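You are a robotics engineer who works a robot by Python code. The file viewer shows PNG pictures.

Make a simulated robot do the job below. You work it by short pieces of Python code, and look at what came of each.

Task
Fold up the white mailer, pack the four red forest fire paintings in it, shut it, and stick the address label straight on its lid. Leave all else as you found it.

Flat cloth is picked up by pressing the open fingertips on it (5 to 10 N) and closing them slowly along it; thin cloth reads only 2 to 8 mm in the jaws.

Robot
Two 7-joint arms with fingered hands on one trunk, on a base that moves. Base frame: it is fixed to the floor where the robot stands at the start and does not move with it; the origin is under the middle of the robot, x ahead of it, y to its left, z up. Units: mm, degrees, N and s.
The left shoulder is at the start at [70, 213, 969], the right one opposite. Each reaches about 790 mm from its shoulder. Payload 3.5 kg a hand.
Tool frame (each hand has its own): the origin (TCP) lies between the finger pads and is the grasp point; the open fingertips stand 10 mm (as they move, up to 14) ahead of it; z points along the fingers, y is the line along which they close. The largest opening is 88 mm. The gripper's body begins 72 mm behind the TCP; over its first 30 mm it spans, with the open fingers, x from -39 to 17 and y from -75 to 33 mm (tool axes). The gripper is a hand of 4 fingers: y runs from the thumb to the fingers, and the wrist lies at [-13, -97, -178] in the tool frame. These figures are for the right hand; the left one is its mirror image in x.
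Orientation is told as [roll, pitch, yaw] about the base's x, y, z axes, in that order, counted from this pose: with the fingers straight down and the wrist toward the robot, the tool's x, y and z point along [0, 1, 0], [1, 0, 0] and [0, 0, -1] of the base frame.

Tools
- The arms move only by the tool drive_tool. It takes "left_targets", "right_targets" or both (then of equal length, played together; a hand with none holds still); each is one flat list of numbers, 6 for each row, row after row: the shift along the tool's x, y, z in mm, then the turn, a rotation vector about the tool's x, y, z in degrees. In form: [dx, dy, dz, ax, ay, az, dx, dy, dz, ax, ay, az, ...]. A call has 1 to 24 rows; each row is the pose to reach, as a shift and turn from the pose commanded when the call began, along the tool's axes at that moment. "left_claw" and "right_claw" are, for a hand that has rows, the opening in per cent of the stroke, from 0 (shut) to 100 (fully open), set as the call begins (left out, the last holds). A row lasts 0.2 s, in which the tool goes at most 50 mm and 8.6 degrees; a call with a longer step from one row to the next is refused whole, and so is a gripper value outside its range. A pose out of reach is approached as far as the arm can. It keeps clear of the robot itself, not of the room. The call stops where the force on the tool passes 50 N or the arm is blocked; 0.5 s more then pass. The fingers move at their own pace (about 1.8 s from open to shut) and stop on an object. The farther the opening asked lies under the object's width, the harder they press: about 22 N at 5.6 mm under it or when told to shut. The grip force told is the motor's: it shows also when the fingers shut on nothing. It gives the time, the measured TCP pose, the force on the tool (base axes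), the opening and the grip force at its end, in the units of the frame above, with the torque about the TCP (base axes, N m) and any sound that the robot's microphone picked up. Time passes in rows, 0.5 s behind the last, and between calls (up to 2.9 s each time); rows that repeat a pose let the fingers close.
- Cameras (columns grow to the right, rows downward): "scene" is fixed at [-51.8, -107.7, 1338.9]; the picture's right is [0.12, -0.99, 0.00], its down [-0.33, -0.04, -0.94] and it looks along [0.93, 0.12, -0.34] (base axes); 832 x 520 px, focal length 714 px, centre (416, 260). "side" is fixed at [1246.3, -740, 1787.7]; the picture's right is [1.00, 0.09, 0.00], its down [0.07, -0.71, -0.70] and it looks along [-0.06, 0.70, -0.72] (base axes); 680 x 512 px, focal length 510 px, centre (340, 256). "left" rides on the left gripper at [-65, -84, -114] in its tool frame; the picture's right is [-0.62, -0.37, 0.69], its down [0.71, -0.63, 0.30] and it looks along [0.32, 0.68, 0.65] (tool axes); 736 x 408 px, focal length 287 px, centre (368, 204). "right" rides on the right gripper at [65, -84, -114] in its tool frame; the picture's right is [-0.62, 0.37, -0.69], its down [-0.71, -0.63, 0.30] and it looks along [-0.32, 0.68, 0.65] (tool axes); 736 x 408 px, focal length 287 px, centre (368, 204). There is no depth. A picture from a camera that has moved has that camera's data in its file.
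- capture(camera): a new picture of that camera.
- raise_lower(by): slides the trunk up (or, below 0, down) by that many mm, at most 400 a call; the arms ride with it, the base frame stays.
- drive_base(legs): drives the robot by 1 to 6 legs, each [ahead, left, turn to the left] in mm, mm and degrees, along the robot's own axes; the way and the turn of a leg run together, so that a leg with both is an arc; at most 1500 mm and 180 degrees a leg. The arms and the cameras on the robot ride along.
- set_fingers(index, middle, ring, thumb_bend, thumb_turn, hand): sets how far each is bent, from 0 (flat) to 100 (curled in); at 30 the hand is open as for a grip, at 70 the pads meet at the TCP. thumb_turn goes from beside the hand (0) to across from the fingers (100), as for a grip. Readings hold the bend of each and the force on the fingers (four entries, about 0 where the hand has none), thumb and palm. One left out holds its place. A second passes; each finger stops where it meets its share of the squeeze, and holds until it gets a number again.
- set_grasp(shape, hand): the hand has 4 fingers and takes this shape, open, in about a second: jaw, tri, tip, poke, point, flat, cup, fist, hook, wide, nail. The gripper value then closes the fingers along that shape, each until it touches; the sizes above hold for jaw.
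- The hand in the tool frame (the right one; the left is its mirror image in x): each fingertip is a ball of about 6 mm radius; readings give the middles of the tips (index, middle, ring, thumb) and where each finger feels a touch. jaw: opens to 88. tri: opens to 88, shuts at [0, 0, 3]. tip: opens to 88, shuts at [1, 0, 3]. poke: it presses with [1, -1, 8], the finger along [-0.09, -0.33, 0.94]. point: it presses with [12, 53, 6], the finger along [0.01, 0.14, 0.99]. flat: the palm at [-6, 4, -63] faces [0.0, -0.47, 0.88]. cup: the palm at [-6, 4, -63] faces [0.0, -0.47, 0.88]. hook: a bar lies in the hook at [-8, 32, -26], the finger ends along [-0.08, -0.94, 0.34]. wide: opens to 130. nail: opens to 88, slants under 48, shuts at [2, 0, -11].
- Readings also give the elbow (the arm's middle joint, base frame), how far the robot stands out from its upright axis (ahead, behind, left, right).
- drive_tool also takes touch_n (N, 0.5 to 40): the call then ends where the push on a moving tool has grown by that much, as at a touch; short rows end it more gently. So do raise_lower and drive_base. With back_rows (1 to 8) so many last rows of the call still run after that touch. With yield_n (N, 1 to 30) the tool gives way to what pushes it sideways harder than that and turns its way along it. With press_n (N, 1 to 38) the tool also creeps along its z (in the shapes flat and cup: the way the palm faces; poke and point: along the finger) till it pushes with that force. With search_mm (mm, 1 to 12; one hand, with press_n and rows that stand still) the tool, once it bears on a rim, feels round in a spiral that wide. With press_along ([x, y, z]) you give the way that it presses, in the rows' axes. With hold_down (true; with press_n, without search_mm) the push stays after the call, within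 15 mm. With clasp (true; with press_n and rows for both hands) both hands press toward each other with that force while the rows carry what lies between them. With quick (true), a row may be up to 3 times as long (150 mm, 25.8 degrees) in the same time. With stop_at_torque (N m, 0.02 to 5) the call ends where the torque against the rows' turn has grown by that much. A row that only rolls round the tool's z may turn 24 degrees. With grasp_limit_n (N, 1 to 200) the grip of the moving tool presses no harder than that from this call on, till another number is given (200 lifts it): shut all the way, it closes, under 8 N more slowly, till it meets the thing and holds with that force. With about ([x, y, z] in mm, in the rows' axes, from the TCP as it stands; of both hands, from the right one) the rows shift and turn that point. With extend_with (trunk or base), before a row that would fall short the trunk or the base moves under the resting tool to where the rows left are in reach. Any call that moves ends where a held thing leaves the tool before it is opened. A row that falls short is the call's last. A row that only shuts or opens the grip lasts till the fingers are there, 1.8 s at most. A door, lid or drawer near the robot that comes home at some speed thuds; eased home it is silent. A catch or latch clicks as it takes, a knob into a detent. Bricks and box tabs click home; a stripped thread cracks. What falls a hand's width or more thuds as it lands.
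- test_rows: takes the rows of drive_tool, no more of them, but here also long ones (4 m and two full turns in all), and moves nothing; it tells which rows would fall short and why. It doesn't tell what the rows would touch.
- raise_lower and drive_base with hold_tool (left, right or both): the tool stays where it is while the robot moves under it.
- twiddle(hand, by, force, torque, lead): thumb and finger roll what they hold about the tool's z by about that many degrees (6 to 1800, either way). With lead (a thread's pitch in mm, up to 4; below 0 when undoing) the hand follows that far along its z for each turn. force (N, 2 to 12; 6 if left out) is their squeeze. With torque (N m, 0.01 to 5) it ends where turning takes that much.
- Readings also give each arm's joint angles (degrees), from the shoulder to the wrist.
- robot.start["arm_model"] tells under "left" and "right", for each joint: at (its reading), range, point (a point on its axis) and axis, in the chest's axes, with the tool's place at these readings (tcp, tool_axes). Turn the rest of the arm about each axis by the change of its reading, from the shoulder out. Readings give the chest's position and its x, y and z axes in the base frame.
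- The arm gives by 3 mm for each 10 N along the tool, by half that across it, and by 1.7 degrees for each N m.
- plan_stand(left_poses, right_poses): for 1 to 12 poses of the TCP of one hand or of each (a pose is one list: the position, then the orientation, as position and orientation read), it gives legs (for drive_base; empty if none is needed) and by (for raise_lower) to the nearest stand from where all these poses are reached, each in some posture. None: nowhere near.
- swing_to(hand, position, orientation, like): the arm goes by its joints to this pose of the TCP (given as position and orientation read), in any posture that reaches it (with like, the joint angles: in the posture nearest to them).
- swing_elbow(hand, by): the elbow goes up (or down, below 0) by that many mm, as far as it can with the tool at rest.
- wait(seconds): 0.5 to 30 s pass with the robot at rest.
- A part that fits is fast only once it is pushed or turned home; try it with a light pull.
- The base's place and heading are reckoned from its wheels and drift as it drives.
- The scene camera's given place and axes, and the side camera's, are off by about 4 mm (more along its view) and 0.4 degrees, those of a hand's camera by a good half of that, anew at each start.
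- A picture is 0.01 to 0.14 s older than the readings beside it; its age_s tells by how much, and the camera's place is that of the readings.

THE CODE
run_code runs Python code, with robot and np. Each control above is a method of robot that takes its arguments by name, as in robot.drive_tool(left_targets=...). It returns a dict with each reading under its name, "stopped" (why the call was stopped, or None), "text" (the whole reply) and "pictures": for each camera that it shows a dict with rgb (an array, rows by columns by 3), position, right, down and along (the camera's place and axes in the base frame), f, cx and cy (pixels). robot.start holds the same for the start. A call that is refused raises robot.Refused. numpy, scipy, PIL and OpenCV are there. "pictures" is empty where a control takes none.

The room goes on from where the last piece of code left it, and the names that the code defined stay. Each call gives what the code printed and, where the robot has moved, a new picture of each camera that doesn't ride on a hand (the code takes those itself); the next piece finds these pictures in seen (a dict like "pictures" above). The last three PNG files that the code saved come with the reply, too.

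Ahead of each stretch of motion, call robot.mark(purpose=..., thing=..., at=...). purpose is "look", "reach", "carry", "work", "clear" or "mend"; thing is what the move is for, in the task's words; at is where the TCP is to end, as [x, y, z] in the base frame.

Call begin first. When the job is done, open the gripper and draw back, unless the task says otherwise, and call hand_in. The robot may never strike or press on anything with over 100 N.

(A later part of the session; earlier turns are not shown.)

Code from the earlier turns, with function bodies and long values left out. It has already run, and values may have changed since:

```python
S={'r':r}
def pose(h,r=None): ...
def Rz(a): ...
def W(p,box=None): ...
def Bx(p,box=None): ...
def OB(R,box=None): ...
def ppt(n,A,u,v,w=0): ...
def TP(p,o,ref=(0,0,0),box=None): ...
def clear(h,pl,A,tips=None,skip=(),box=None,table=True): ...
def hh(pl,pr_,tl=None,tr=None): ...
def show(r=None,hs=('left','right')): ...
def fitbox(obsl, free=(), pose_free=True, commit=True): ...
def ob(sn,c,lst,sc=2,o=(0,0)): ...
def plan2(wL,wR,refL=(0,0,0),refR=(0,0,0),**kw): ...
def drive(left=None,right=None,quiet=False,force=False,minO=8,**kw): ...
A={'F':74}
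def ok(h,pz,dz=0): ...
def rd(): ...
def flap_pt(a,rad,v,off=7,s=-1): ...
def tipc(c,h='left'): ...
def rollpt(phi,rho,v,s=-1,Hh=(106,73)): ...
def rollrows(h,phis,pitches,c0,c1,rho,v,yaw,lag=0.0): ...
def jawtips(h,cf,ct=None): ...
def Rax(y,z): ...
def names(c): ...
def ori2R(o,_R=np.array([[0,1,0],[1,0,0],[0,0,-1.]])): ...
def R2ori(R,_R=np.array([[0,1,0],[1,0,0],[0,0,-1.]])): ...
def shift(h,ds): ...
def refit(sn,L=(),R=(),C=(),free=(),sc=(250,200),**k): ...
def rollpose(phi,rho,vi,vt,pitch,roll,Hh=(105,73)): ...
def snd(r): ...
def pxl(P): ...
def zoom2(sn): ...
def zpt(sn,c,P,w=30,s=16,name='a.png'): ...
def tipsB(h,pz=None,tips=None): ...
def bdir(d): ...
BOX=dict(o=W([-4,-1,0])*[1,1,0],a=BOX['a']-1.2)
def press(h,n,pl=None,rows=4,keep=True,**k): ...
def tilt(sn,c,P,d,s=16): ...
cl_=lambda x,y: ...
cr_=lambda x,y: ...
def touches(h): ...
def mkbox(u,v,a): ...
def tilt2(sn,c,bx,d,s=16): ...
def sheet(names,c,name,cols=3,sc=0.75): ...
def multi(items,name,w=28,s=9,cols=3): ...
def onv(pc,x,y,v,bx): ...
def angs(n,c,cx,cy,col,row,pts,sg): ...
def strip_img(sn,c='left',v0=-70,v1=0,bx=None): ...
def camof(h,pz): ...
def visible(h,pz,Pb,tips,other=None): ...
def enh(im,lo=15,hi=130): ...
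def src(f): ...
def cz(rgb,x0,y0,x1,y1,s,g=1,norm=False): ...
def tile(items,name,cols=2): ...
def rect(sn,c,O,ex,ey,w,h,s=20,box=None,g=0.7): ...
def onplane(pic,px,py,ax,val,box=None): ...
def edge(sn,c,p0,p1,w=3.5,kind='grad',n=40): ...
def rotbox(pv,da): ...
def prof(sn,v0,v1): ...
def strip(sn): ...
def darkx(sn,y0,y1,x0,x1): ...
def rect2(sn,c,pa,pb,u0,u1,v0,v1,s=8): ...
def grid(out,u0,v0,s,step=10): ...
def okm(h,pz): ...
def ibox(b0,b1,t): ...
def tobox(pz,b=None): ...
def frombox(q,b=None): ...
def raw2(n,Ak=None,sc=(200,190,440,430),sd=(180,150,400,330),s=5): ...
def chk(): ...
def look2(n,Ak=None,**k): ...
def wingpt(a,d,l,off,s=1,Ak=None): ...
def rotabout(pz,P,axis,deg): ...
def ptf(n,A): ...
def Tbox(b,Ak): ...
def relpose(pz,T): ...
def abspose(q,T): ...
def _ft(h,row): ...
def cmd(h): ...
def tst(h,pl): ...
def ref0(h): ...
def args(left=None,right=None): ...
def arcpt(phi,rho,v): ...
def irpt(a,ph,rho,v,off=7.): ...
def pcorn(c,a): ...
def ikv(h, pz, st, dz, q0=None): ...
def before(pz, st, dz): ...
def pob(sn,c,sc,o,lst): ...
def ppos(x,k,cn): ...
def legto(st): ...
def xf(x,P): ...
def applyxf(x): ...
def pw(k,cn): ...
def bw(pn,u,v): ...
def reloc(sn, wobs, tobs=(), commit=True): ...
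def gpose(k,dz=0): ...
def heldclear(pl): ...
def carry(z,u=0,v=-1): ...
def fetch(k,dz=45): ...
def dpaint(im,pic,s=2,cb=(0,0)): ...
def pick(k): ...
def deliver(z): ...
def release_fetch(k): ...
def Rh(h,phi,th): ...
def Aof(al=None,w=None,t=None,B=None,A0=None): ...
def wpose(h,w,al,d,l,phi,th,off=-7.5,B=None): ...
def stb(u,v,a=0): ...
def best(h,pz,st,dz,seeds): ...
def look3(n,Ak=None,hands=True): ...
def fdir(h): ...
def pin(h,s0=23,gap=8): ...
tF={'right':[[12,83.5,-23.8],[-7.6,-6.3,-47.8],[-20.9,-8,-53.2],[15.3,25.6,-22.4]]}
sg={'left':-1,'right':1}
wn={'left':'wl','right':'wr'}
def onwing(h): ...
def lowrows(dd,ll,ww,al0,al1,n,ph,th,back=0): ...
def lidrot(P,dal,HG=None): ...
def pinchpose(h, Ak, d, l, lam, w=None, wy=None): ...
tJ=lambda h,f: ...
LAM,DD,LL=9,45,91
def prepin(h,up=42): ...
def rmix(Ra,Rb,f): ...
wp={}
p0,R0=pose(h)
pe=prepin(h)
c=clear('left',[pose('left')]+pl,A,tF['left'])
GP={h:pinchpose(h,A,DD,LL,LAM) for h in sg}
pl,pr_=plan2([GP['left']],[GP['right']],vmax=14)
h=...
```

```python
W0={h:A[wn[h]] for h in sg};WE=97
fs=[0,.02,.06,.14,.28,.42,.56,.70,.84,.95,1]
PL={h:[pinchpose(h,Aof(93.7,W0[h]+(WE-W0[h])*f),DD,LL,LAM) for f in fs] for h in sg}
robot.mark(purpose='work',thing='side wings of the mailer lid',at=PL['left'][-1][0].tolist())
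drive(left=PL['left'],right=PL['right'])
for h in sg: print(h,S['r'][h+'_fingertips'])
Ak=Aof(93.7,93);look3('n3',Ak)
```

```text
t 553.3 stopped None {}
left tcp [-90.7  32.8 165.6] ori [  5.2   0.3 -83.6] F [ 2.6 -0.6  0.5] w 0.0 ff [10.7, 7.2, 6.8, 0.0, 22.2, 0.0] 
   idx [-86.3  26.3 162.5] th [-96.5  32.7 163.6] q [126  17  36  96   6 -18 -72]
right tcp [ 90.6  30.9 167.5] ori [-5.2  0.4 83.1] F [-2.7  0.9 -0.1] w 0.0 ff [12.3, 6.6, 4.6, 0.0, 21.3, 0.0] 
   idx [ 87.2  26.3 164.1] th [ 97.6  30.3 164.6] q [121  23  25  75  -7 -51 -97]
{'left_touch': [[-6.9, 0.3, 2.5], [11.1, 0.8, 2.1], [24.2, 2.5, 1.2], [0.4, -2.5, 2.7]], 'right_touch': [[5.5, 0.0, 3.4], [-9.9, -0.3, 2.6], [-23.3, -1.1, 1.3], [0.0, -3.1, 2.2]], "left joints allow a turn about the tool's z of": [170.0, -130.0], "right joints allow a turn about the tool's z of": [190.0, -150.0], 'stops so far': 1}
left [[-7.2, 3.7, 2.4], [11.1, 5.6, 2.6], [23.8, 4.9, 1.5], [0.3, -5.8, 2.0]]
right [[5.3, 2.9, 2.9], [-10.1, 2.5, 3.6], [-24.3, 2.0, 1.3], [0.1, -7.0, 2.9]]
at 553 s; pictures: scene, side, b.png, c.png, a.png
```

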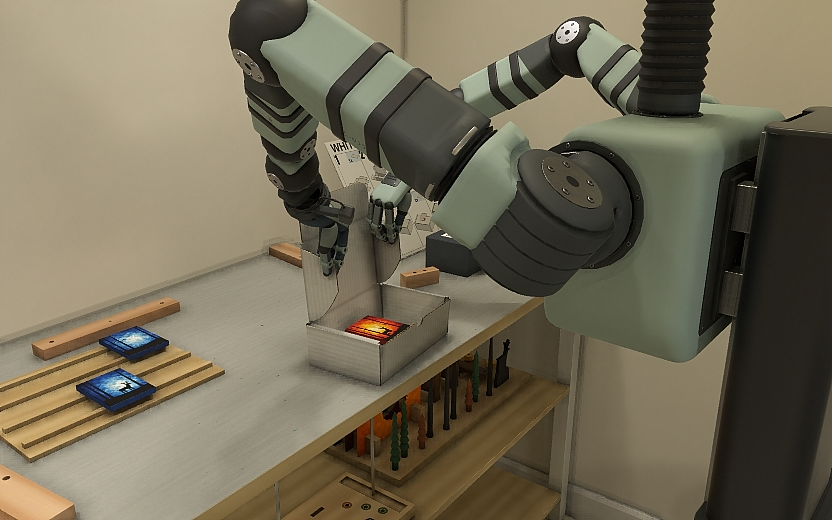

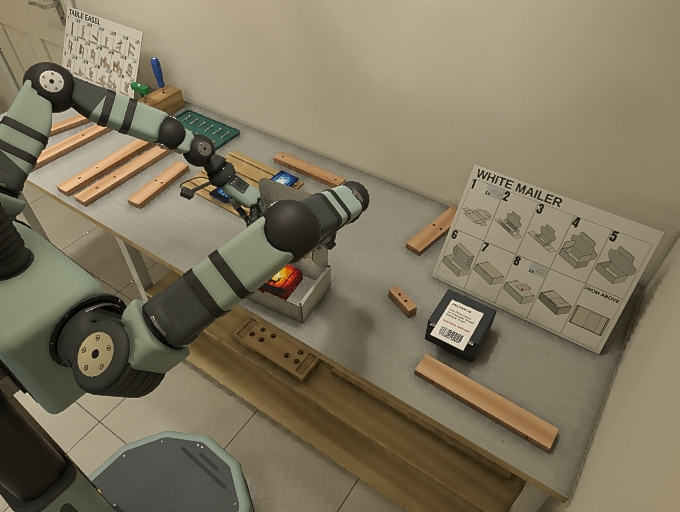

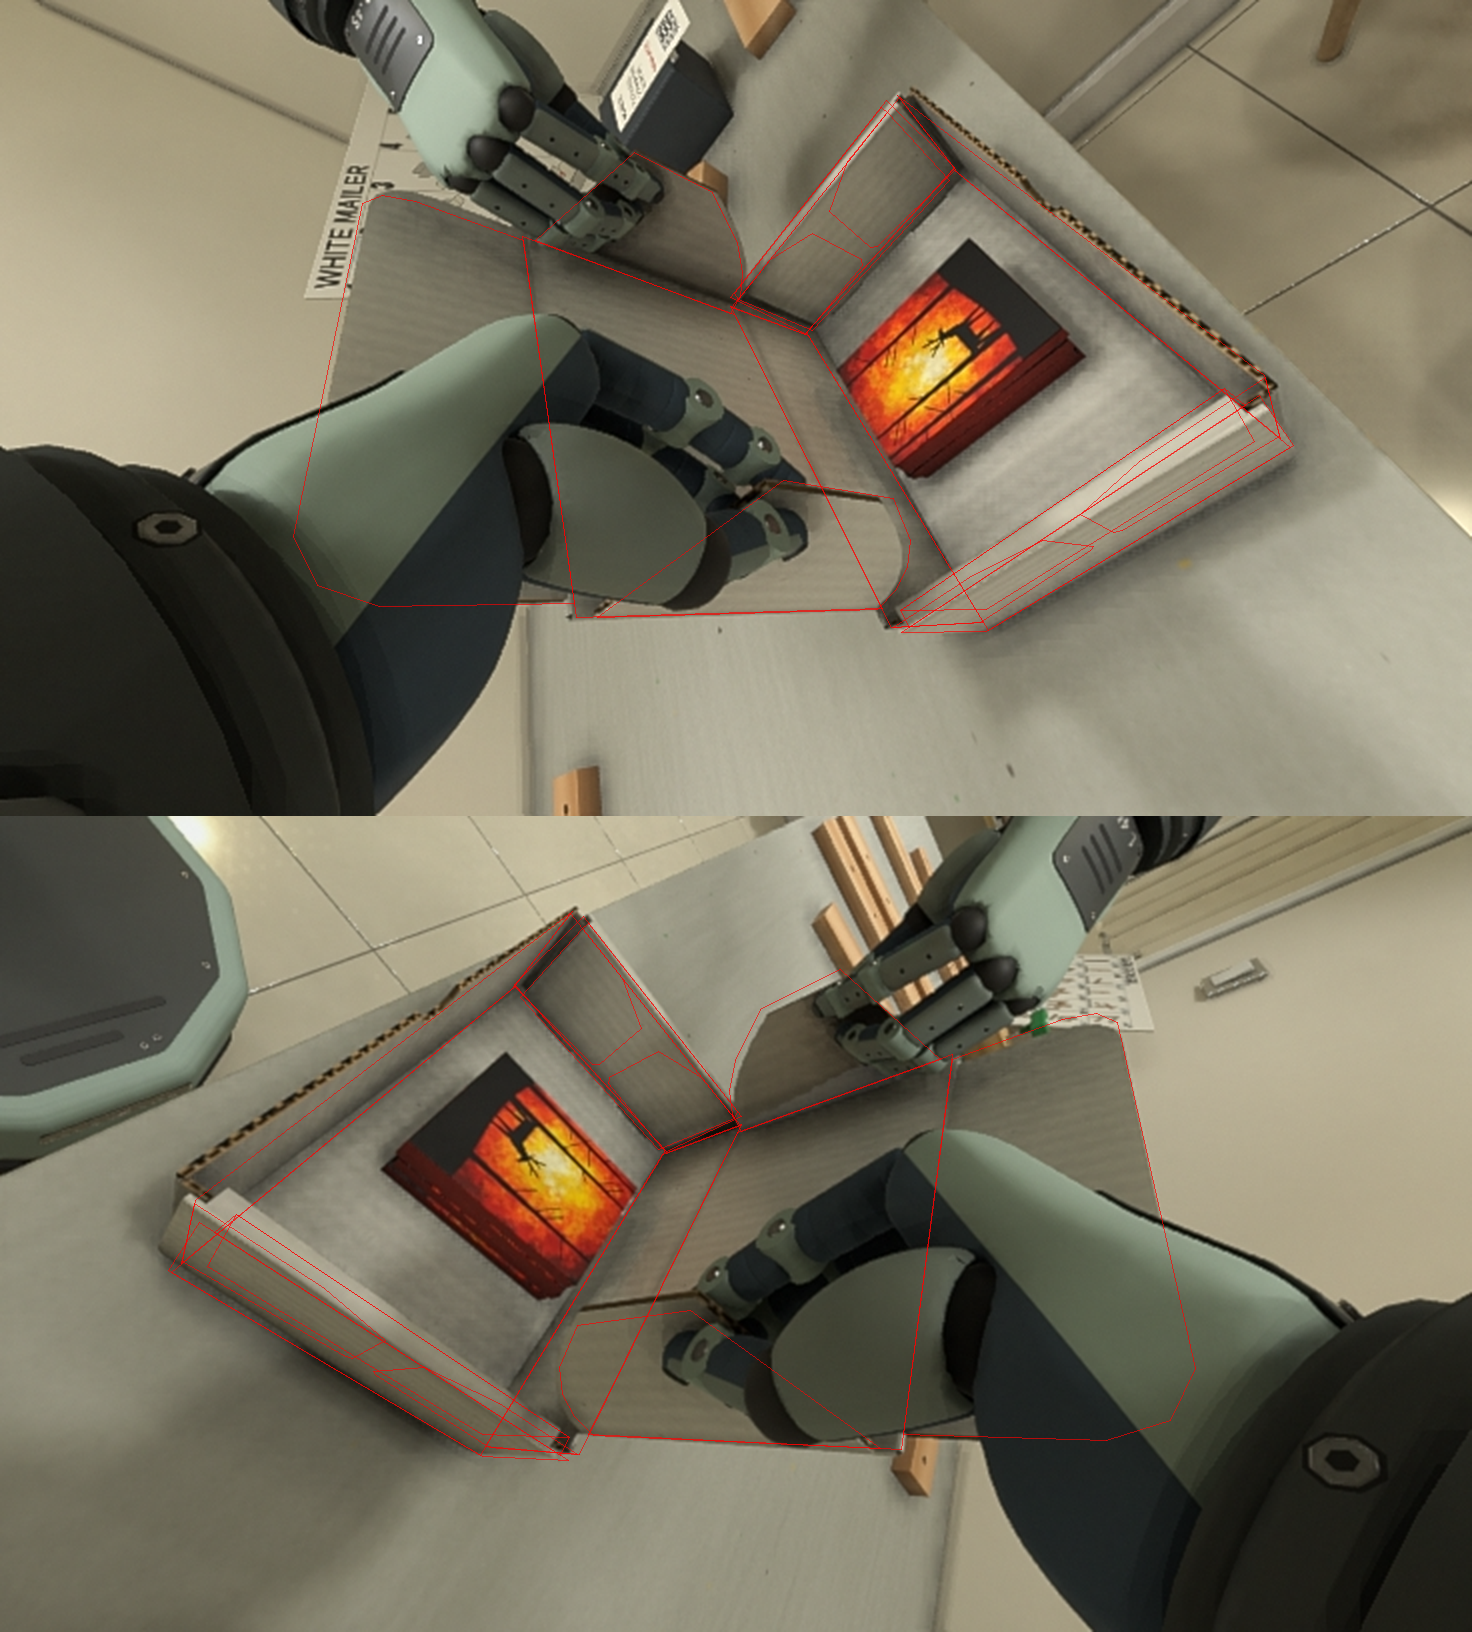

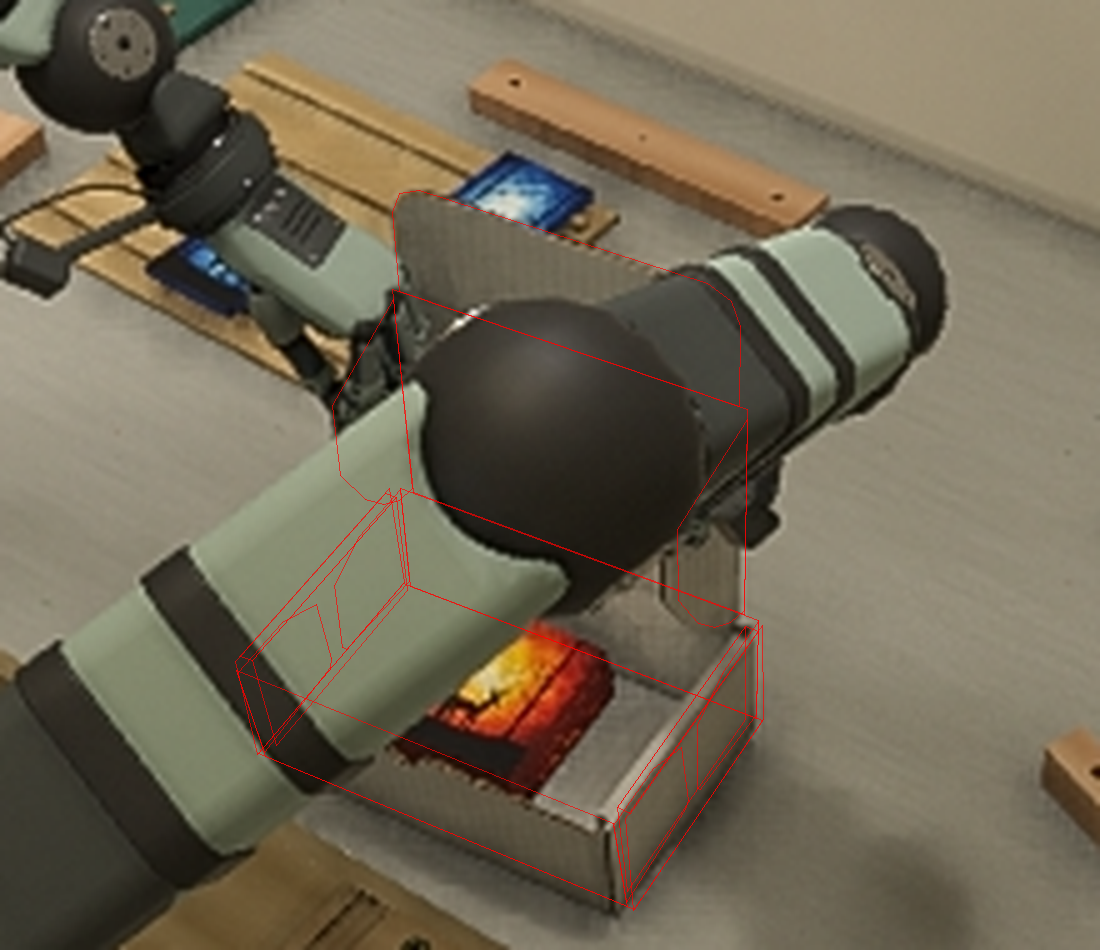

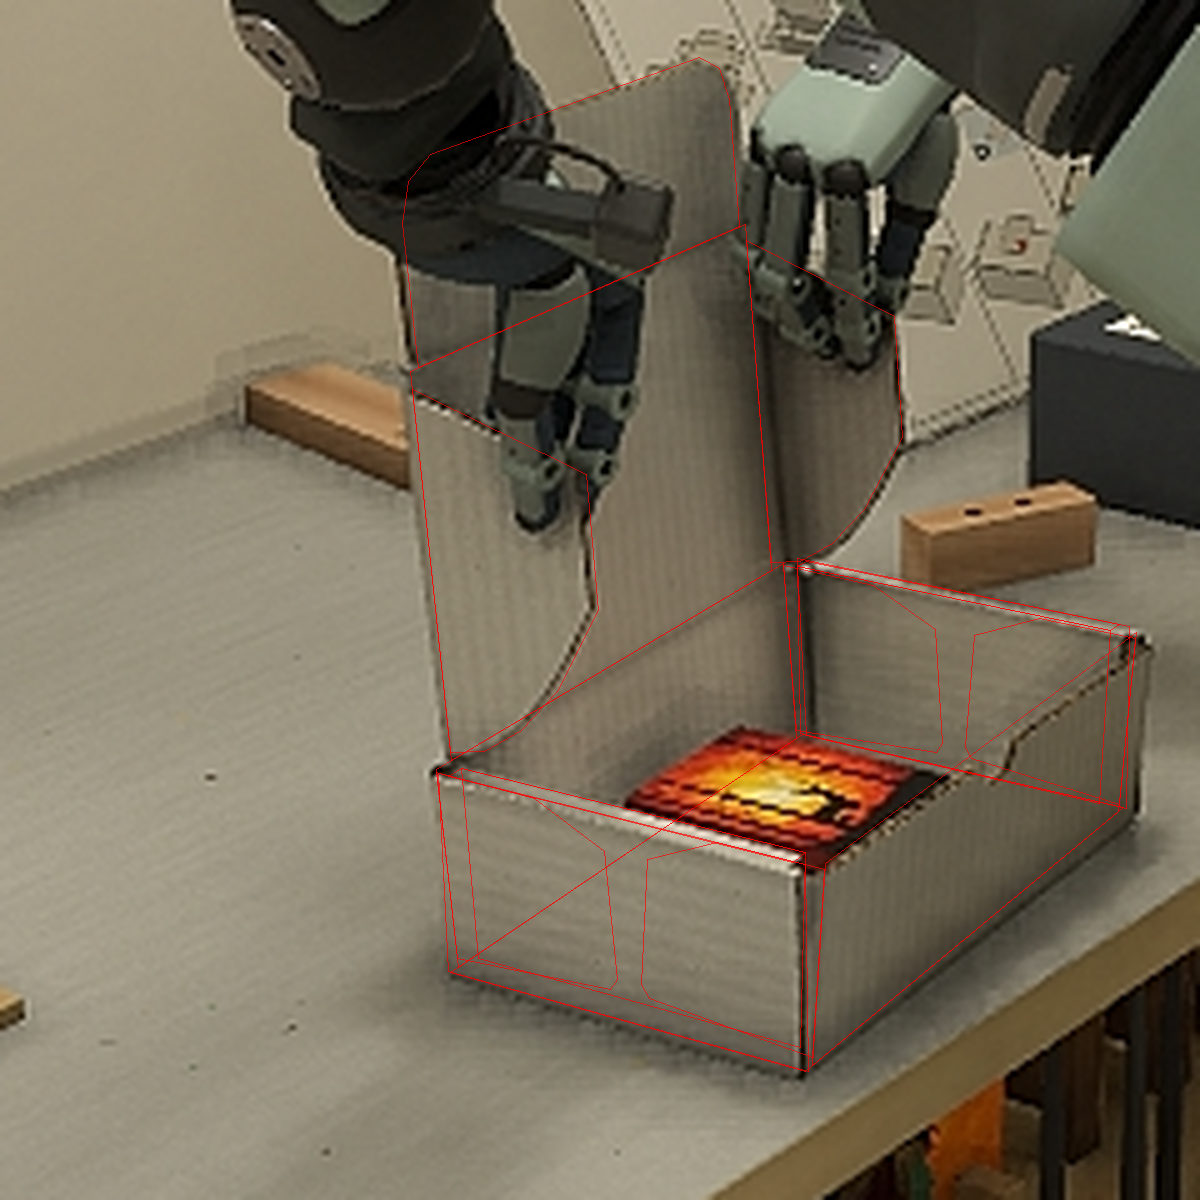

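```python
o_=ob('n3','scene',[('base',-109,-67,803,1076),('base',109,-67,1138,815),('base',-109,67,447,968),('lid',-97,266,408,372),('wl',-158,238,589,476),('wl',-158,194,595,606),('wr',158,194,905,437),('wr',158,238,896,318)],5,(220,170))
o_+=ob('n3','side',[('base',109,-67,620,912),('base',109,67,758,724),('wr',158,194,663,592)],5,(180,140))
o_+=ob('n3','right',[('wr',158,194,580,1309-816),('wr',158,238,700,1292-816),('lid',97,266,903,1451-816)])
o_+=ob('n3','left',[('wl',-158,194,884,498),('wl',-158,238,768,482),('lid',-97,266,570,617)])
A.update(wl=93,wr=96)
fitbox(o_,free=('lid','wl','wr'))
HG=ppt('lid',A,0,136);print(HG,A['B'],A['lid'])
def arc(h,das): 
    c=ref0(h);return [rotabout(c,HG,(1,0,0),d) for d in das]
al0=180-A['B']-A['lid'];print(al0)
for h in sg:
    z=arc(h,[al0-43])[0];print(h,Bx(z[0]),OB(z[1]),ok(h,z))
```

```text
box in BOX0 [-50.5 -12.9   0. ] 2.35 {'lid': np.float64(-1.7), 'wl': np.float64(93.4), 'wr': np.float64(95.8)} res [-0.3 -0.9 -0.7 -0.8  1.1  0.  -0.5 -0.5 -1.8 -2.   0.2 -0.7 -0.5 -0.  -0.9 -0.5  0.9  0.5  0.3  0.7  0.9  1.3  0.7 -0.6 -1.   0.4 -3.1 -0.  -0.3
 -0.4  0.4  0.4  1.   0.5]
[ 0.  71.7 69.8] 86.09453925639616 -1.6865570982075213
95.59201784181136
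left [-92.6 -28.4  98.1] [ 57.4  -6.4 -84.6] ([114, -11, 9, 125, -48, 73, -120], 0, 12)
right [ 90.7 -26.2 101.3] [-57.7  -4.2  86.2] ([115, 28, -4, 114, -60, 13, -153], 0, 19)
at 553 s; pictures: scene, side
```

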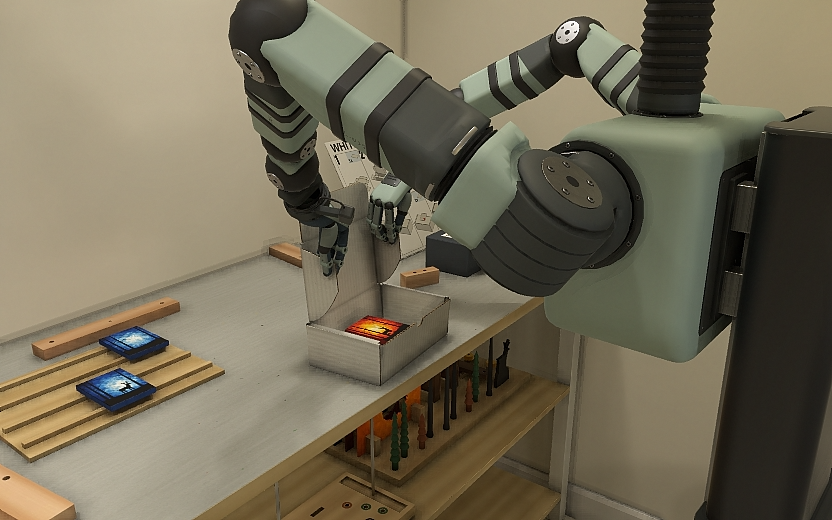

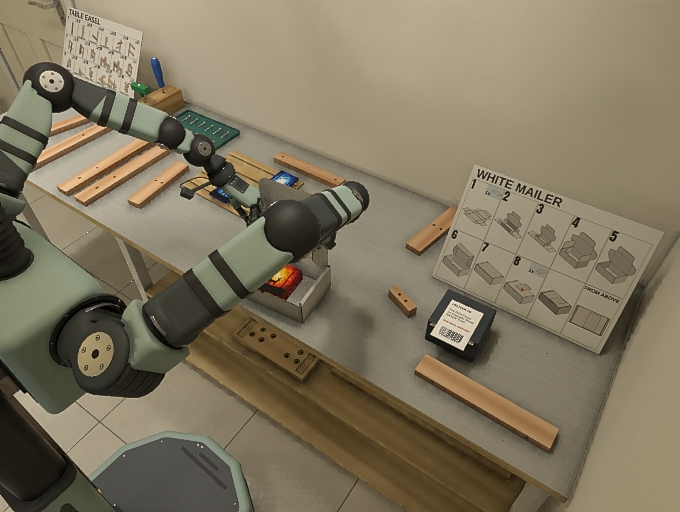

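```python
for du,dv in ((0,0),(0,35),(25,45)):
    b=dict(o=W([du,dv,0])*[1,1,0],a=BOX['a'])
    print(du,dv,[ok('right',TP([0,v,z],[0,p,0],box=b))[1:] for v,z,p in ((20,150,0),(-60,80,0),(-50,100,-20),(-50,100,-35),(-40,80,0))],ok('right',TP([0,-60,80],[0,0,0],box=b))[0],
      [ok('left',TP([-40,v,z],[0,p,0],box=b))[1:] for v,z,p in ((20,150,0),(-60,80,0),(-50,100,-20),(-50,100,-35))])
    for h in sg:
        z=arc(h,[al0-42])[0];z=(z[0]+Rz(BOX['a'])@np.array([du,dv,0.]),z[1]);print('  ',h,ok(h,z))
```

```text
0 0 [(0, 37), (0, 23), (0, 15), (0, 14), (0, 27)] [115, 17, 48, 121, 47, 33, -4] [(0, 15), (0, 9), (14, 0), (0, 2)]
   left ([115, -16, 6, 125, -48, 76, -114], 0, 7)
   right ([113, 29, -3, 114, -61, 13, -155], 0, 17)
0 35 [(0, 37), (0, 31), (0, 22), (0, 21), (0, 36)] [113, 17, 50, 113, 45, 28, -11] [(0, 16), (0, 12), (0, 0), (0, 8)]
   left ([112, -2, 13, 119, -41, 67, -121], 0, 21)
   right ([112, 25, -2, 106, -60, 14, -147], 0, 24)
25 45 [(0, 40), (0, 32), (0, 23), (0, 23), (0, 37)] [113, 21, 48, 112, 42, 27, -17] [(0, 12), (0, 9), (1, 0), (0, 11)]
   left ([111, 1, 23, 115, -24, 64, -114], 0, 24)
   right ([112, 27, -3, 102, -60, 10, -144], 0, 24)
at 553 s; pictures: none, as the robot has not moved
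```

```python
N_=14;fs=np.cumsum([.4]+[1]*(N_-2)+[.4]);fs/=fs[-1];SH=np.array([15,40,0.])
PL={}
for h in sg:
    zs=arc(h,(al0-41)*fs);PL[h]=[(p+Rz(BOX['a'])@(SH*np.sin(min(1,f/.75)*np.pi/2)),R) for (p,R),f in zip(zs,fs)]
robot.mark(purpose='work',thing='lid of the mailer',at=PL['left'][-1][0].tolist())
drive(left=PL['left'],right=PL['right'],touch_n=9)
if S['r']['stopped'] is None:
    BOX['o']=W(SH)*[1,1,0];A.update(Aof(41))
look3('n4')
```

```text
t 557.4 stopped None {}
left tcp [-76.3  11.   95.2] ori [ 59.3  -6.3 -85. ] F [1.6 0.2 1.3] w 0.0 ff [11.6, 6.3, 6.7, 0.0, 22.5, 0.0] 
   idx [-72.9  10.3  88.7] th [-82.1  12.4  93.8] q [ 112   -4   17  117  -31   67 -114]
right tcp [106.   10.6  98.1] ori [-59.7  -4.   86.5] F [-2.7 -0.7  1. ] w 0.0 ff [12.8, 5.6, 5.3, 0.0, 22.2, 0.0] 
   idx [102.7  10.6  92.2] th [112.9  12.4  97.7] q [ 109   43   16  106  -41    4 -156]
{'left_touch': [[-6.4, 0.3, 4.4], [10.6, 1.1, 3.1], [23.5, 1.0, -0.3], [-0.8, -2.8, 1.8]], 'right_touch': [[4.7, 0.0, 2.8], [-8.7, 0.0, 3.2], [-23.7, 0.5, -1.1], [-0.7, -3.0, 2.5]], "left joints allow a turn about the tool's z of": [80.0, -60.0], "right joints allow a turn about the tool's z of": [170.0, -90.0], 'stops so far': 1}
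at 557 s; pictures: scene, side, b.png, c.png, a.png
```

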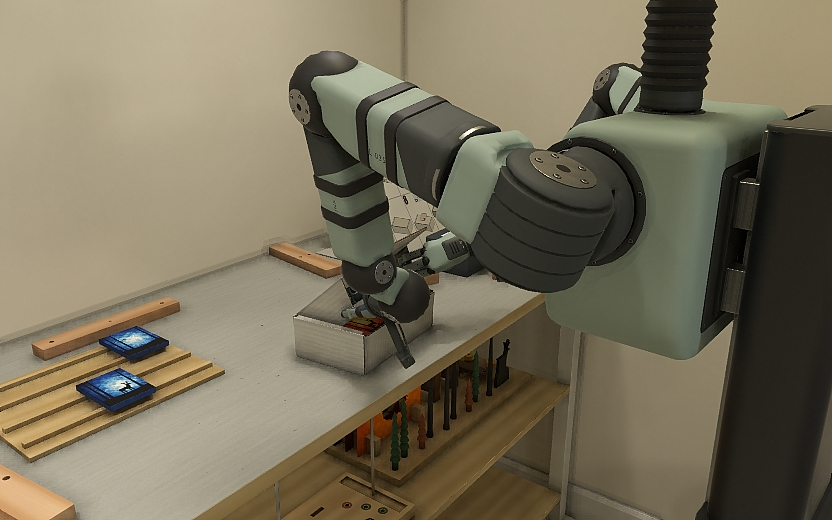

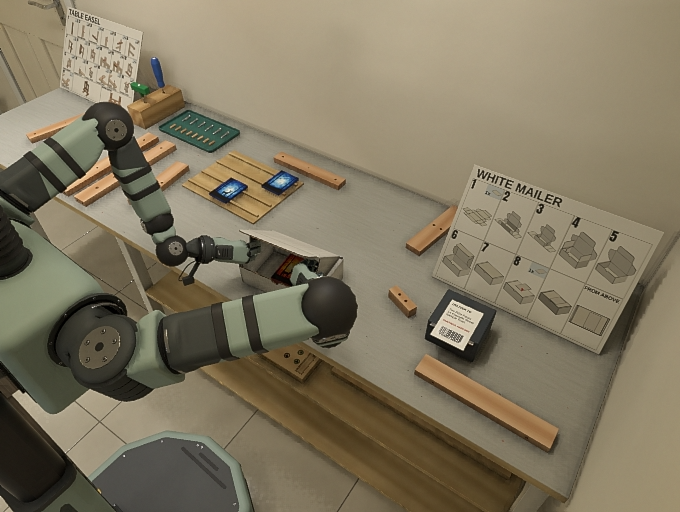

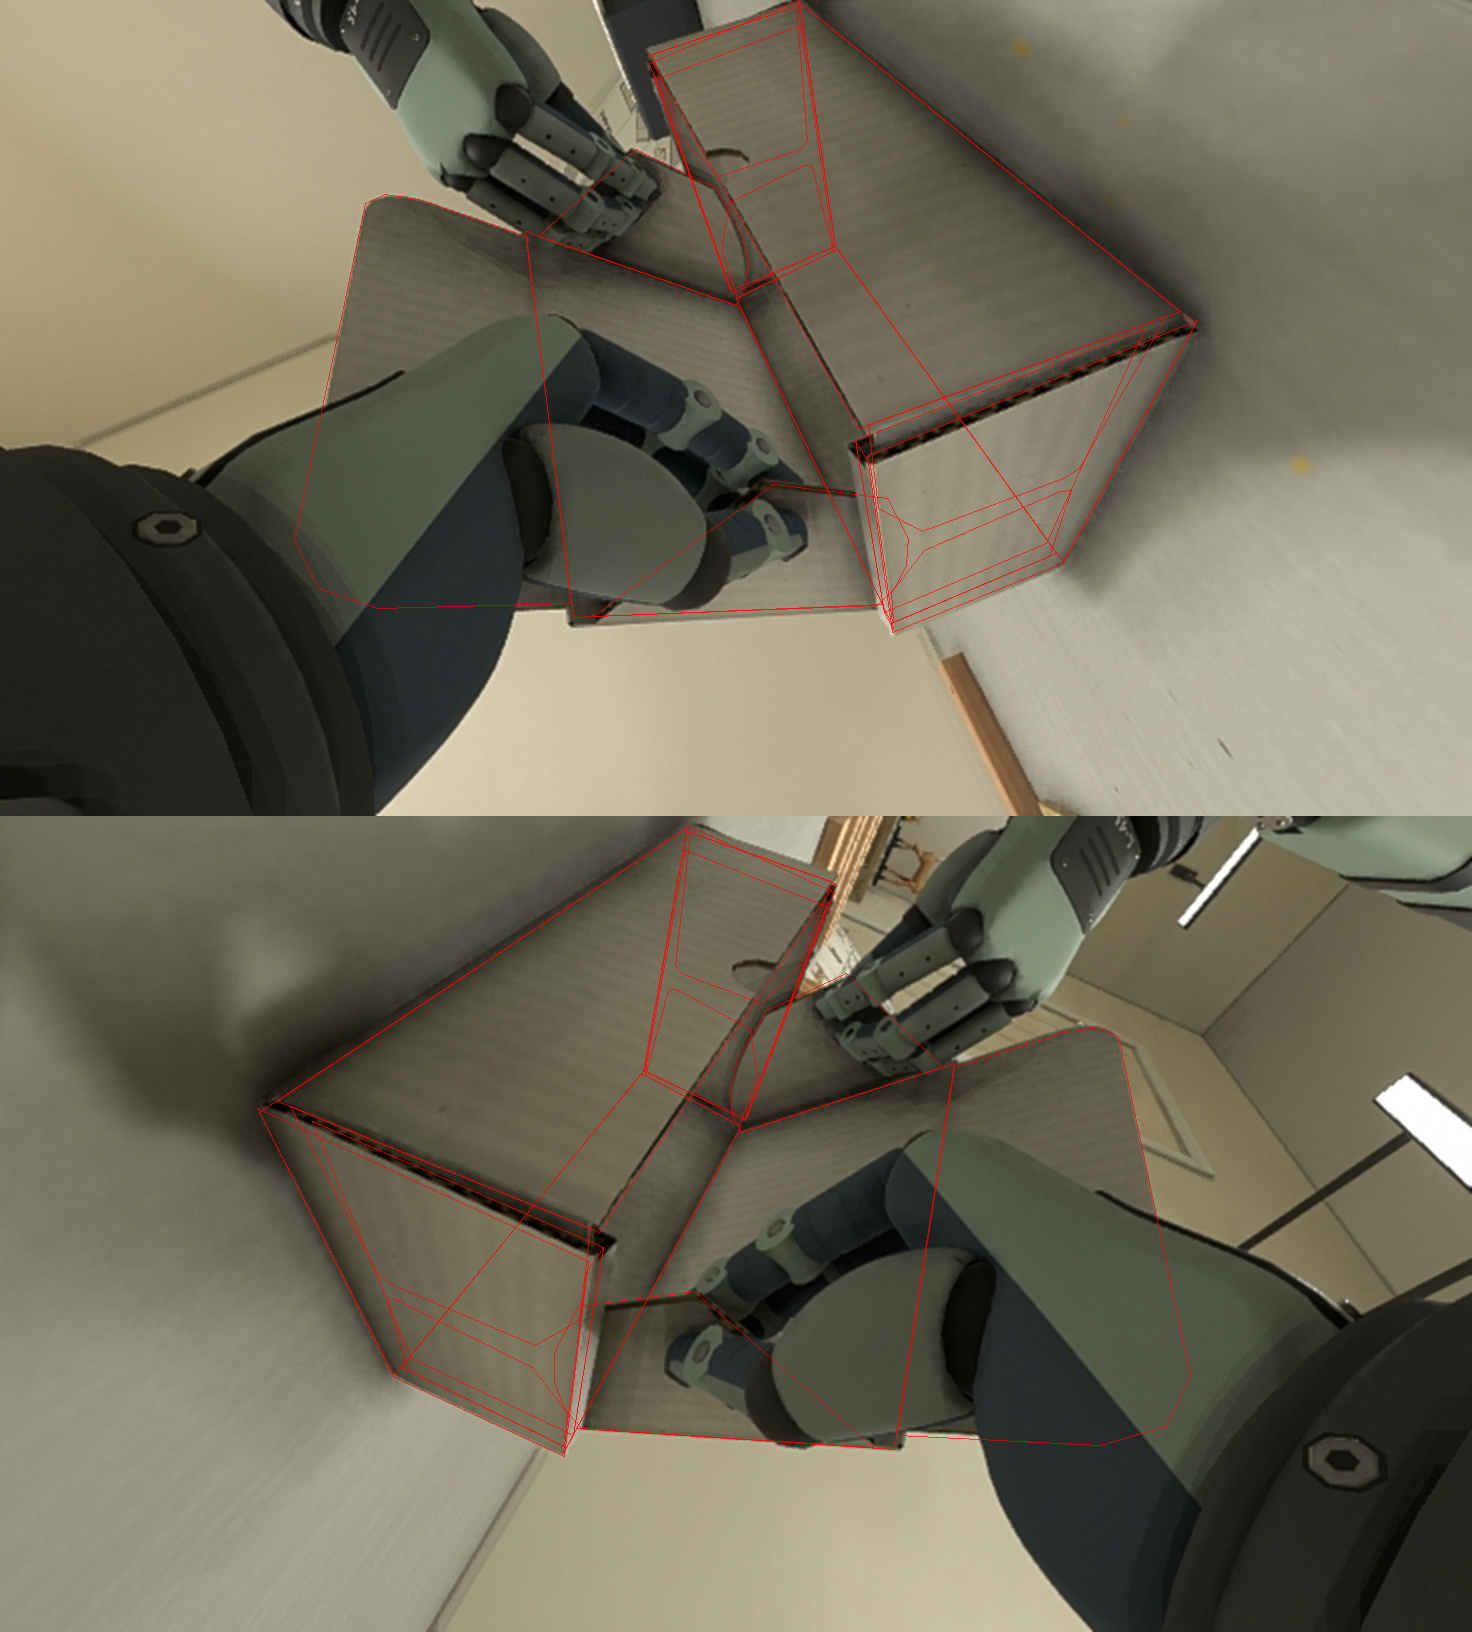

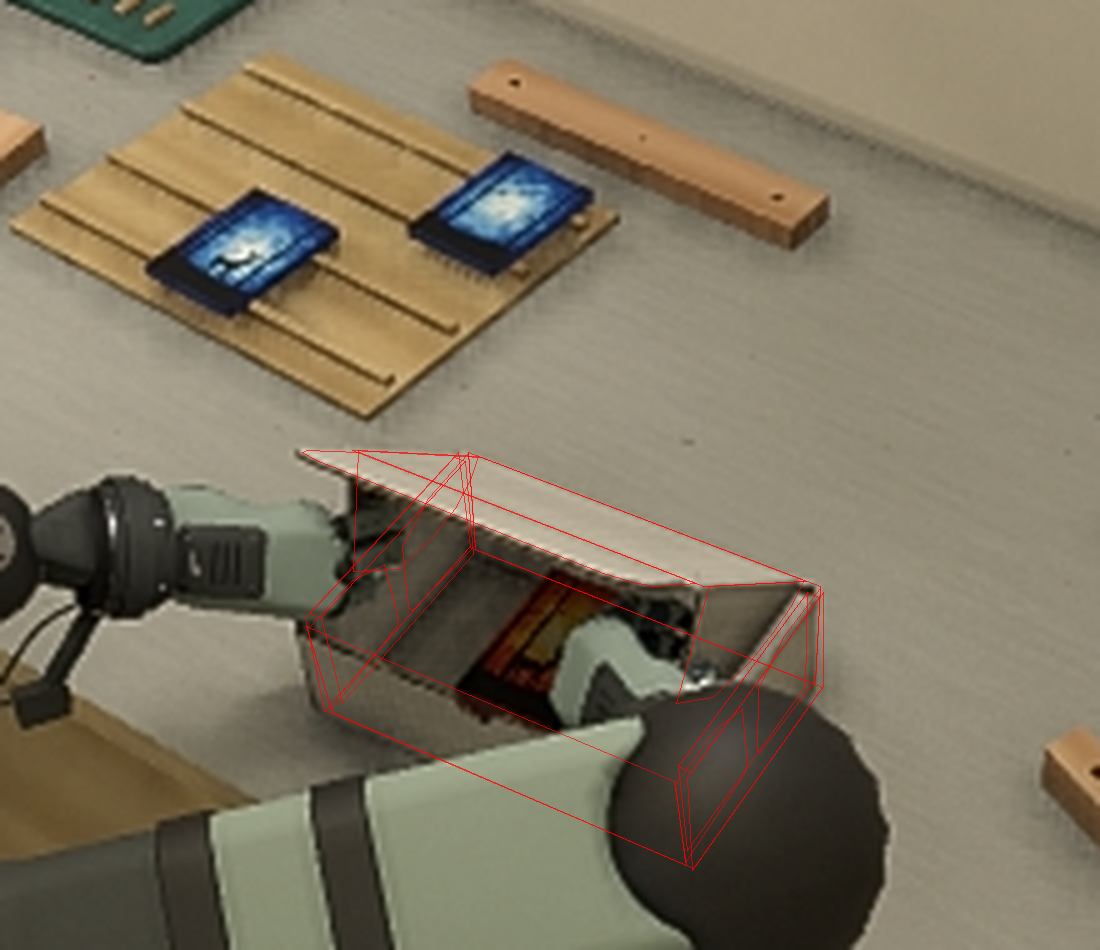

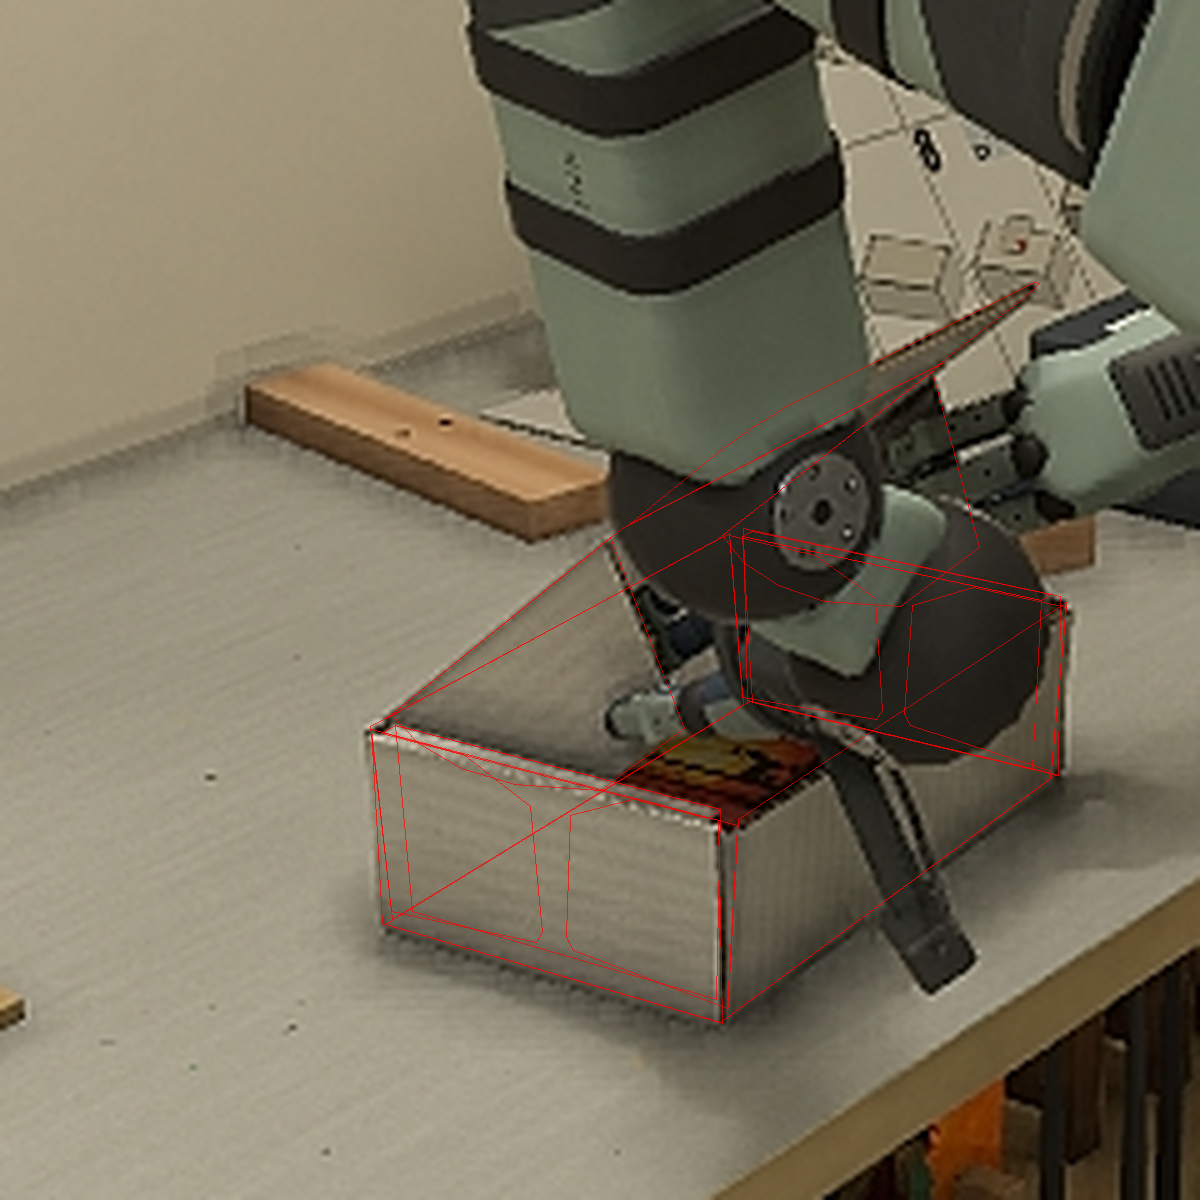

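```python
from scipy.optimize import linprog
Hh=np.array([72.,69.8]);Wt=np.array([-72.5,70.5])
def cfg(al,t=None):
    a=np.radians(al);Rg=Hh+130*np.array([-np.cos(a),np.sin(a)])
    if t is None:
        g=Rg-(Wt+[0,1]);sf=np.hypot(*g);ps=np.arctan2(g[1],g[0])
    else: ps=np.radians(t-al);sf=None
    return Rg,ps,sf
def stat(al,a_,s_,Mt,Ml,mu=1.4,muw=.45,Hmax=0,obj='P'):
    Rg,ps,sf=cfg(al);a=np.radians(al)
    e1=np.array([np.cos(a),-np.sin(a)]);n1=np.array([np.sin(a),np.cos(a)]);e2=np.array([-np.cos(ps),-np.sin(ps)]);n2=np.array([-np.sin(ps),np.cos(ps)])
    Pf=Rg+a_*e1;Pt=Rg+s_*e2;Pw=Rg+sf*e2
    # vars: fn,ft(to ridge),tn,tt(to ridge),N
    Fv=[-n1,-e1,-n2,-e2,n2+muw*e2];Pp=[Pf,Pf,Pt,Pt,Pw];cr=lambda r,f:r[0]*f[1]-r[1]*f[0]   # + = closing/folding
    Aeq=[[0,0]+[cr(Pp[i]-Rg,Fv[i]) for i in (2,3,4)],[cr(Pp[i]-Hh,Fv[i]) for i in range(5)]];beq=[Mt,Ml]
    Hh_=[f[0] for f in Fv[:4]]+[0];Pz=[-f[1] for f in Fv[:4]]+[0];tip=[cr(Pp[i]-[-67,0],Fv[i]) for i in range(4)]+[0]
    Aub=[[-mu,1,0,0,0],[-mu,-1,0,0,0],[0,0,-mu,1,0],[0,0,-mu,-1,0],tip,list(np.array(Hh_)-Hmax*np.array(Pz)),list(-np.array(Hh_)-Hmax*np.array(Pz))];bub=[0,0,0,0,70,.3,.3]
    r=linprog(Pz,Aub,bub,Aeq,beq,bounds=[(0,None),(None,None),(0,None),(None,None),(0,None)])
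    if r.status: return None
    x=r.x;return np.round(x,1),round(np.dot(Pz,x),1),round(np.dot(Hh_,x),1)
for a_,s_ in ((45,45),(50,50),(35,50)):
  print(a_,s_)
  for al in (1,2,3,4,6,8,10,13,16,20,26):
    Rg,ps,sf=cfg(al);t=al+np.degrees(ps)
    print('  al',al,'t',round(t),'sf',round(sf),stat(al,a_,s_,160 if t<50 else 130,100),stat(al,a_,s_,160 if t<50 else 130,100,Hmax=.25))
```

```text
45 45
  al 1 t 3 sf 15 (array([2.5, 3.5, 6.3, 3.6, 8.4]), np.float64(8.6), np.float64(0.3)) (array([0.1, 0.2, 5.5, 1.7, 6.2]), np.float64(5.6), np.float64(1.7))
  al 2 t 13 sf 15 (array([2.8, 3.9, 6.6, 3.1, 9.2]), np.float64(8.5), np.float64(0.3)) (array([0.2, 0.3, 5.9, 1. , 7. ]), np.float64(5.8), np.float64(1.8))
  al 3 t 22 sf 16 (array([ 3.5,  4.8,  7.4,  3.1, 11.1]), np.float64(9.2), np.float64(0.3)) (array([0.4, 0.6, 6.6, 0.4, 8.9]), np.float64(6.5), np.float64(1.9))
  al 4 t 30 sf 17 (array([ 9. , 12.6,  7.9, 11.1, 11.9]), np.float64(10.2), np.float64(0.3)) (array([6.5, 9. , 6.9, 9.6, 9. ]), np.float64(7.7), np.float64(2.2))
  al 6 t 44 sf 19 (array([ 9.2, 12.9,  8.2, 11.5, 10.9]), np.float64(7.2), np.float64(0.3)) (array([6.9, 9.6, 6.9, 9.7, 7.9]), np.float64(5.3), np.float64(1.6))
  al 8 t 54 sf 23 (array([5.6, 7.8, 5.2, 7.3, 4.6]), np.float64(2.8), np.float64(0.3)) (array([4.3, 6.1, 4.4, 6.1, 3. ]), np.float64(2.1), np.float64(0.8))
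  al 10 t 62 sf 27 (array([2.8, 4. , 2.9, 3.9, 0. ]), np.float64(0.8), np.float64(0.3)) (array([2.7, 3.7, 2.9, 3.8, 0. ]), np.float64(0.8), np.float64(0.5))
  al 13 t 70 sf 33 (array([2.3, 3.3, 2.9, 2.9, 0. ]), np.float64(0.7), np.float64(0.3)) (array([2.2, 3.1, 2.9, 2.8, 0. ]), np.float64(0.7), np.float64(0.5))
  al 16 t 76 sf 39 (array([2.5, 3.6, 2.9, 2.7, 0. ]), np.float64(0.6), np.float64(-0.3)) (array([2.7, 3.7, 2.9, 2.7, 0. ]), np.float64(0.6), np.float64(-0.4))
  al 20 t 82 sf 48 (array([ 7.9, 11. , 10.3,  9. ,  7. ]), np.float64(0.4), np.float64(0.3)) (array([ 8.6, 12. , 11.3,  9.9,  7.9]), np.float64(0.4), np.float64(0.4))
  al 26 t 89 sf 62 (array([5.5, 7.7, 8. , 5.5, 3.7]), np.float64(0.2), np.float64(0.3)) (array([5.7, 8. , 8.3, 5.8, 3.9]), np.float64(0.2), np.float64(0.3))
50 50
  al 1 t 3 sf 15 (array([2.1, 3. , 5.2, 3.1, 7. ]), np.float64(7.2), np.float64(0.3)) (array([0.3, 0.4, 4.8, 1.7, 5.4]), np.float64(5.0), np.float64(1.5))
  al 2 t 13 sf 15 (array([2.3, 3.2, 5.4, 2.6, 7.6]), np.float64(7.0), np.float64(0.3)) (array([0.4, 0.5, 5. , 1.2, 6.1]), np.float64(5.0), np.float64(1.6))
  al 3 t 22 sf 16 (array([2.8, 3.9, 6. , 2.5, 8.9]), np.float64(7.4), np.float64(0.3)) (array([0.5, 0.8, 5.5, 0.7, 7.5]), np.float64(5.5), np.float64(1.7))
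  al 4 t 30 sf 17 (array([6.9, 9.7, 6.2, 8.6, 8.9]), np.float64(7.9), np.float64(0.3)) (array([5.2, 7.2, 5.5, 7.8, 7.1]), np.float64(6.2), np.float64(1.8))
  al 6 t 44 sf 19 (array([6.9, 9.7, 6.2, 8.7, 7.7]), np.float64(5.4), np.float64(0.3)) (array([5.4, 7.5, 5.5, 7.7, 5.9]), np.float64(4.2), np.float64(1.3))
  al 8 t 54 sf 23 (array([4.1, 5.8, 3.9, 5.5, 2.9]), np.float64(2.0), np.float64(0.3)) (array([3.4, 4.7, 3.4, 4.8, 1.9]), np.float64(1.6), np.float64(0.7))
  al 10 t 62 sf 27 (array([2.5, 3.5, 2.6, 3.4, 0. ]), np.float64(0.8), np.float64(0.3)) (array([2.3, 3.2, 2.6, 3.3, 0. ]), np.float64(0.8), np.float64(0.5))
  al 13 t 70 sf 33 (array([2. , 2.9, 2.6, 2.5, 0. ]), np.float64(0.6), np.float64(0.3)) (array([1.9, 2.7, 2.6, 2.4, 0. ]), np.float64(0.6), np.float64(0.5))
  al 16 t 76 sf 39 (array([1.8, 2.6, 2.6, 2. , 0. ]), np.float64(0.6), np.float64(0.3)) (array([1.7, 2.4, 2.6, 2. , 0. ]), np.float64(0.6), np.float64(0.4))
  al 20 t 82 sf 48 (array([6.9, 9.7, 9.1, 7.9, 6.8]), np.float64(0.4), np.float64(0.3)) (array([ 7.5, 10.5,  9.9,  8.6,  7.6]), np.float64(0.4), np.float64(0.4))
  al 26 t 89 sf 62 (array([4.9, 6.8, 7.1, 4.9, 3.6]), np.float64(0.2), np.float64(0.3)) (array([5. , 7. , 7.4, 5.1, 3.9]), np.float64(0.2), np.float64(0.3))
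35 50
  al 1 t 3 sf 15 (array([3.2, 4.5, 5.6, 4.7, 8.4]), np.float64(8.6), np.float64(0.3)) (array([0.3, 0.5, 4.8, 1.9, 5.6]), np.float64(5.1), np.float64(1.6))
  al 2 t 13 sf 15 (array([3.6, 5. , 5.8, 4.4, 8.9]), np.float64(8.3), np.float64(0.3)) (array([0.5, 0.7, 5. , 1.4, 6.2]), np.float64(5.2), np.float64(1.6))
  al 3 t 22 sf 16 (array([ 4.2,  5.9,  6.4,  4.6, 10.2]), np.float64(8.4), np.float64(0.3)) (array([0.8, 1.1, 5.6, 1. , 7.7]), np.float64(5.6), np.float64(1.7))
  al 4 t 30 sf 17 (array([ 5.4,  7.6,  7.3,  5.6, 12.5]), np.float64(9.0), np.float64(0.3)) (array([ 1.3,  1.8,  6.7,  1. , 10.5]), np.float64(6.7), np.float64(2.0))
  al 6 t 44 sf 19 (array([ 8.9, 12.4,  7.9, 11. , 12.1]), np.float64(6.9), np.float64(0.3)) (array([6.5, 9.1, 6.6, 9.2, 8.7]), np.float64(5.0), np.float64(1.6))
  al 8 t 54 sf 23 (array([6.5, 9.1, 6. , 8.4, 7.5]), np.float64(3.2), np.float64(0.3)) (array([4.8, 6.7, 4.8, 6.7, 4.9]), np.float64(2.3), np.float64(0.9))
  al 10 t 62 sf 27 (array([3.7, 5.2, 3.7, 5.2, 2. ]), np.float64(1.0), np.float64(0.3)) (array([2.9, 4.1, 3. , 4.2, 0.8]), np.float64(0.7), np.float64(0.5))
  al 13 t 70 sf 33 (array([2.2, 3. , 2.6, 2.9, 0. ]), np.float64(0.4), np.float64(0.3)) (array([2.1, 2.9, 2.6, 2.8, 0. ]), np.float64(0.4), np.float64(0.4))
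  al 16 t 76 sf 39 (array([2.4, 3.3, 2.6, 2.7, 0. ]), np.float64(0.3), np.float64(-0.3)) (array([2.4, 3.3, 2.6, 2.7, 0. ]), np.float64(0.3), np.float64(-0.3))
  al 20 t 82 sf 48 (array([3.2, 4.5, 4.4, 3.8, 1.9]), np.float64(0.2), np.float64(0.3)) (array([3.3, 4.7, 4.6, 3.9, 2. ]), np.float64(0.2), np.float64(0.3))
  al 26 t 89 sf 62 (array([2.7, 3.8, 4.1, 2.8, 1.2]), np.float64(0.1), np.float64(0.3)) (array([2.8, 3.9, 4.2, 2.9, 1.3]), np.float64(0.1), np.float64(0.3))
at 557 s; pictures: none, as the robot has not moved
```

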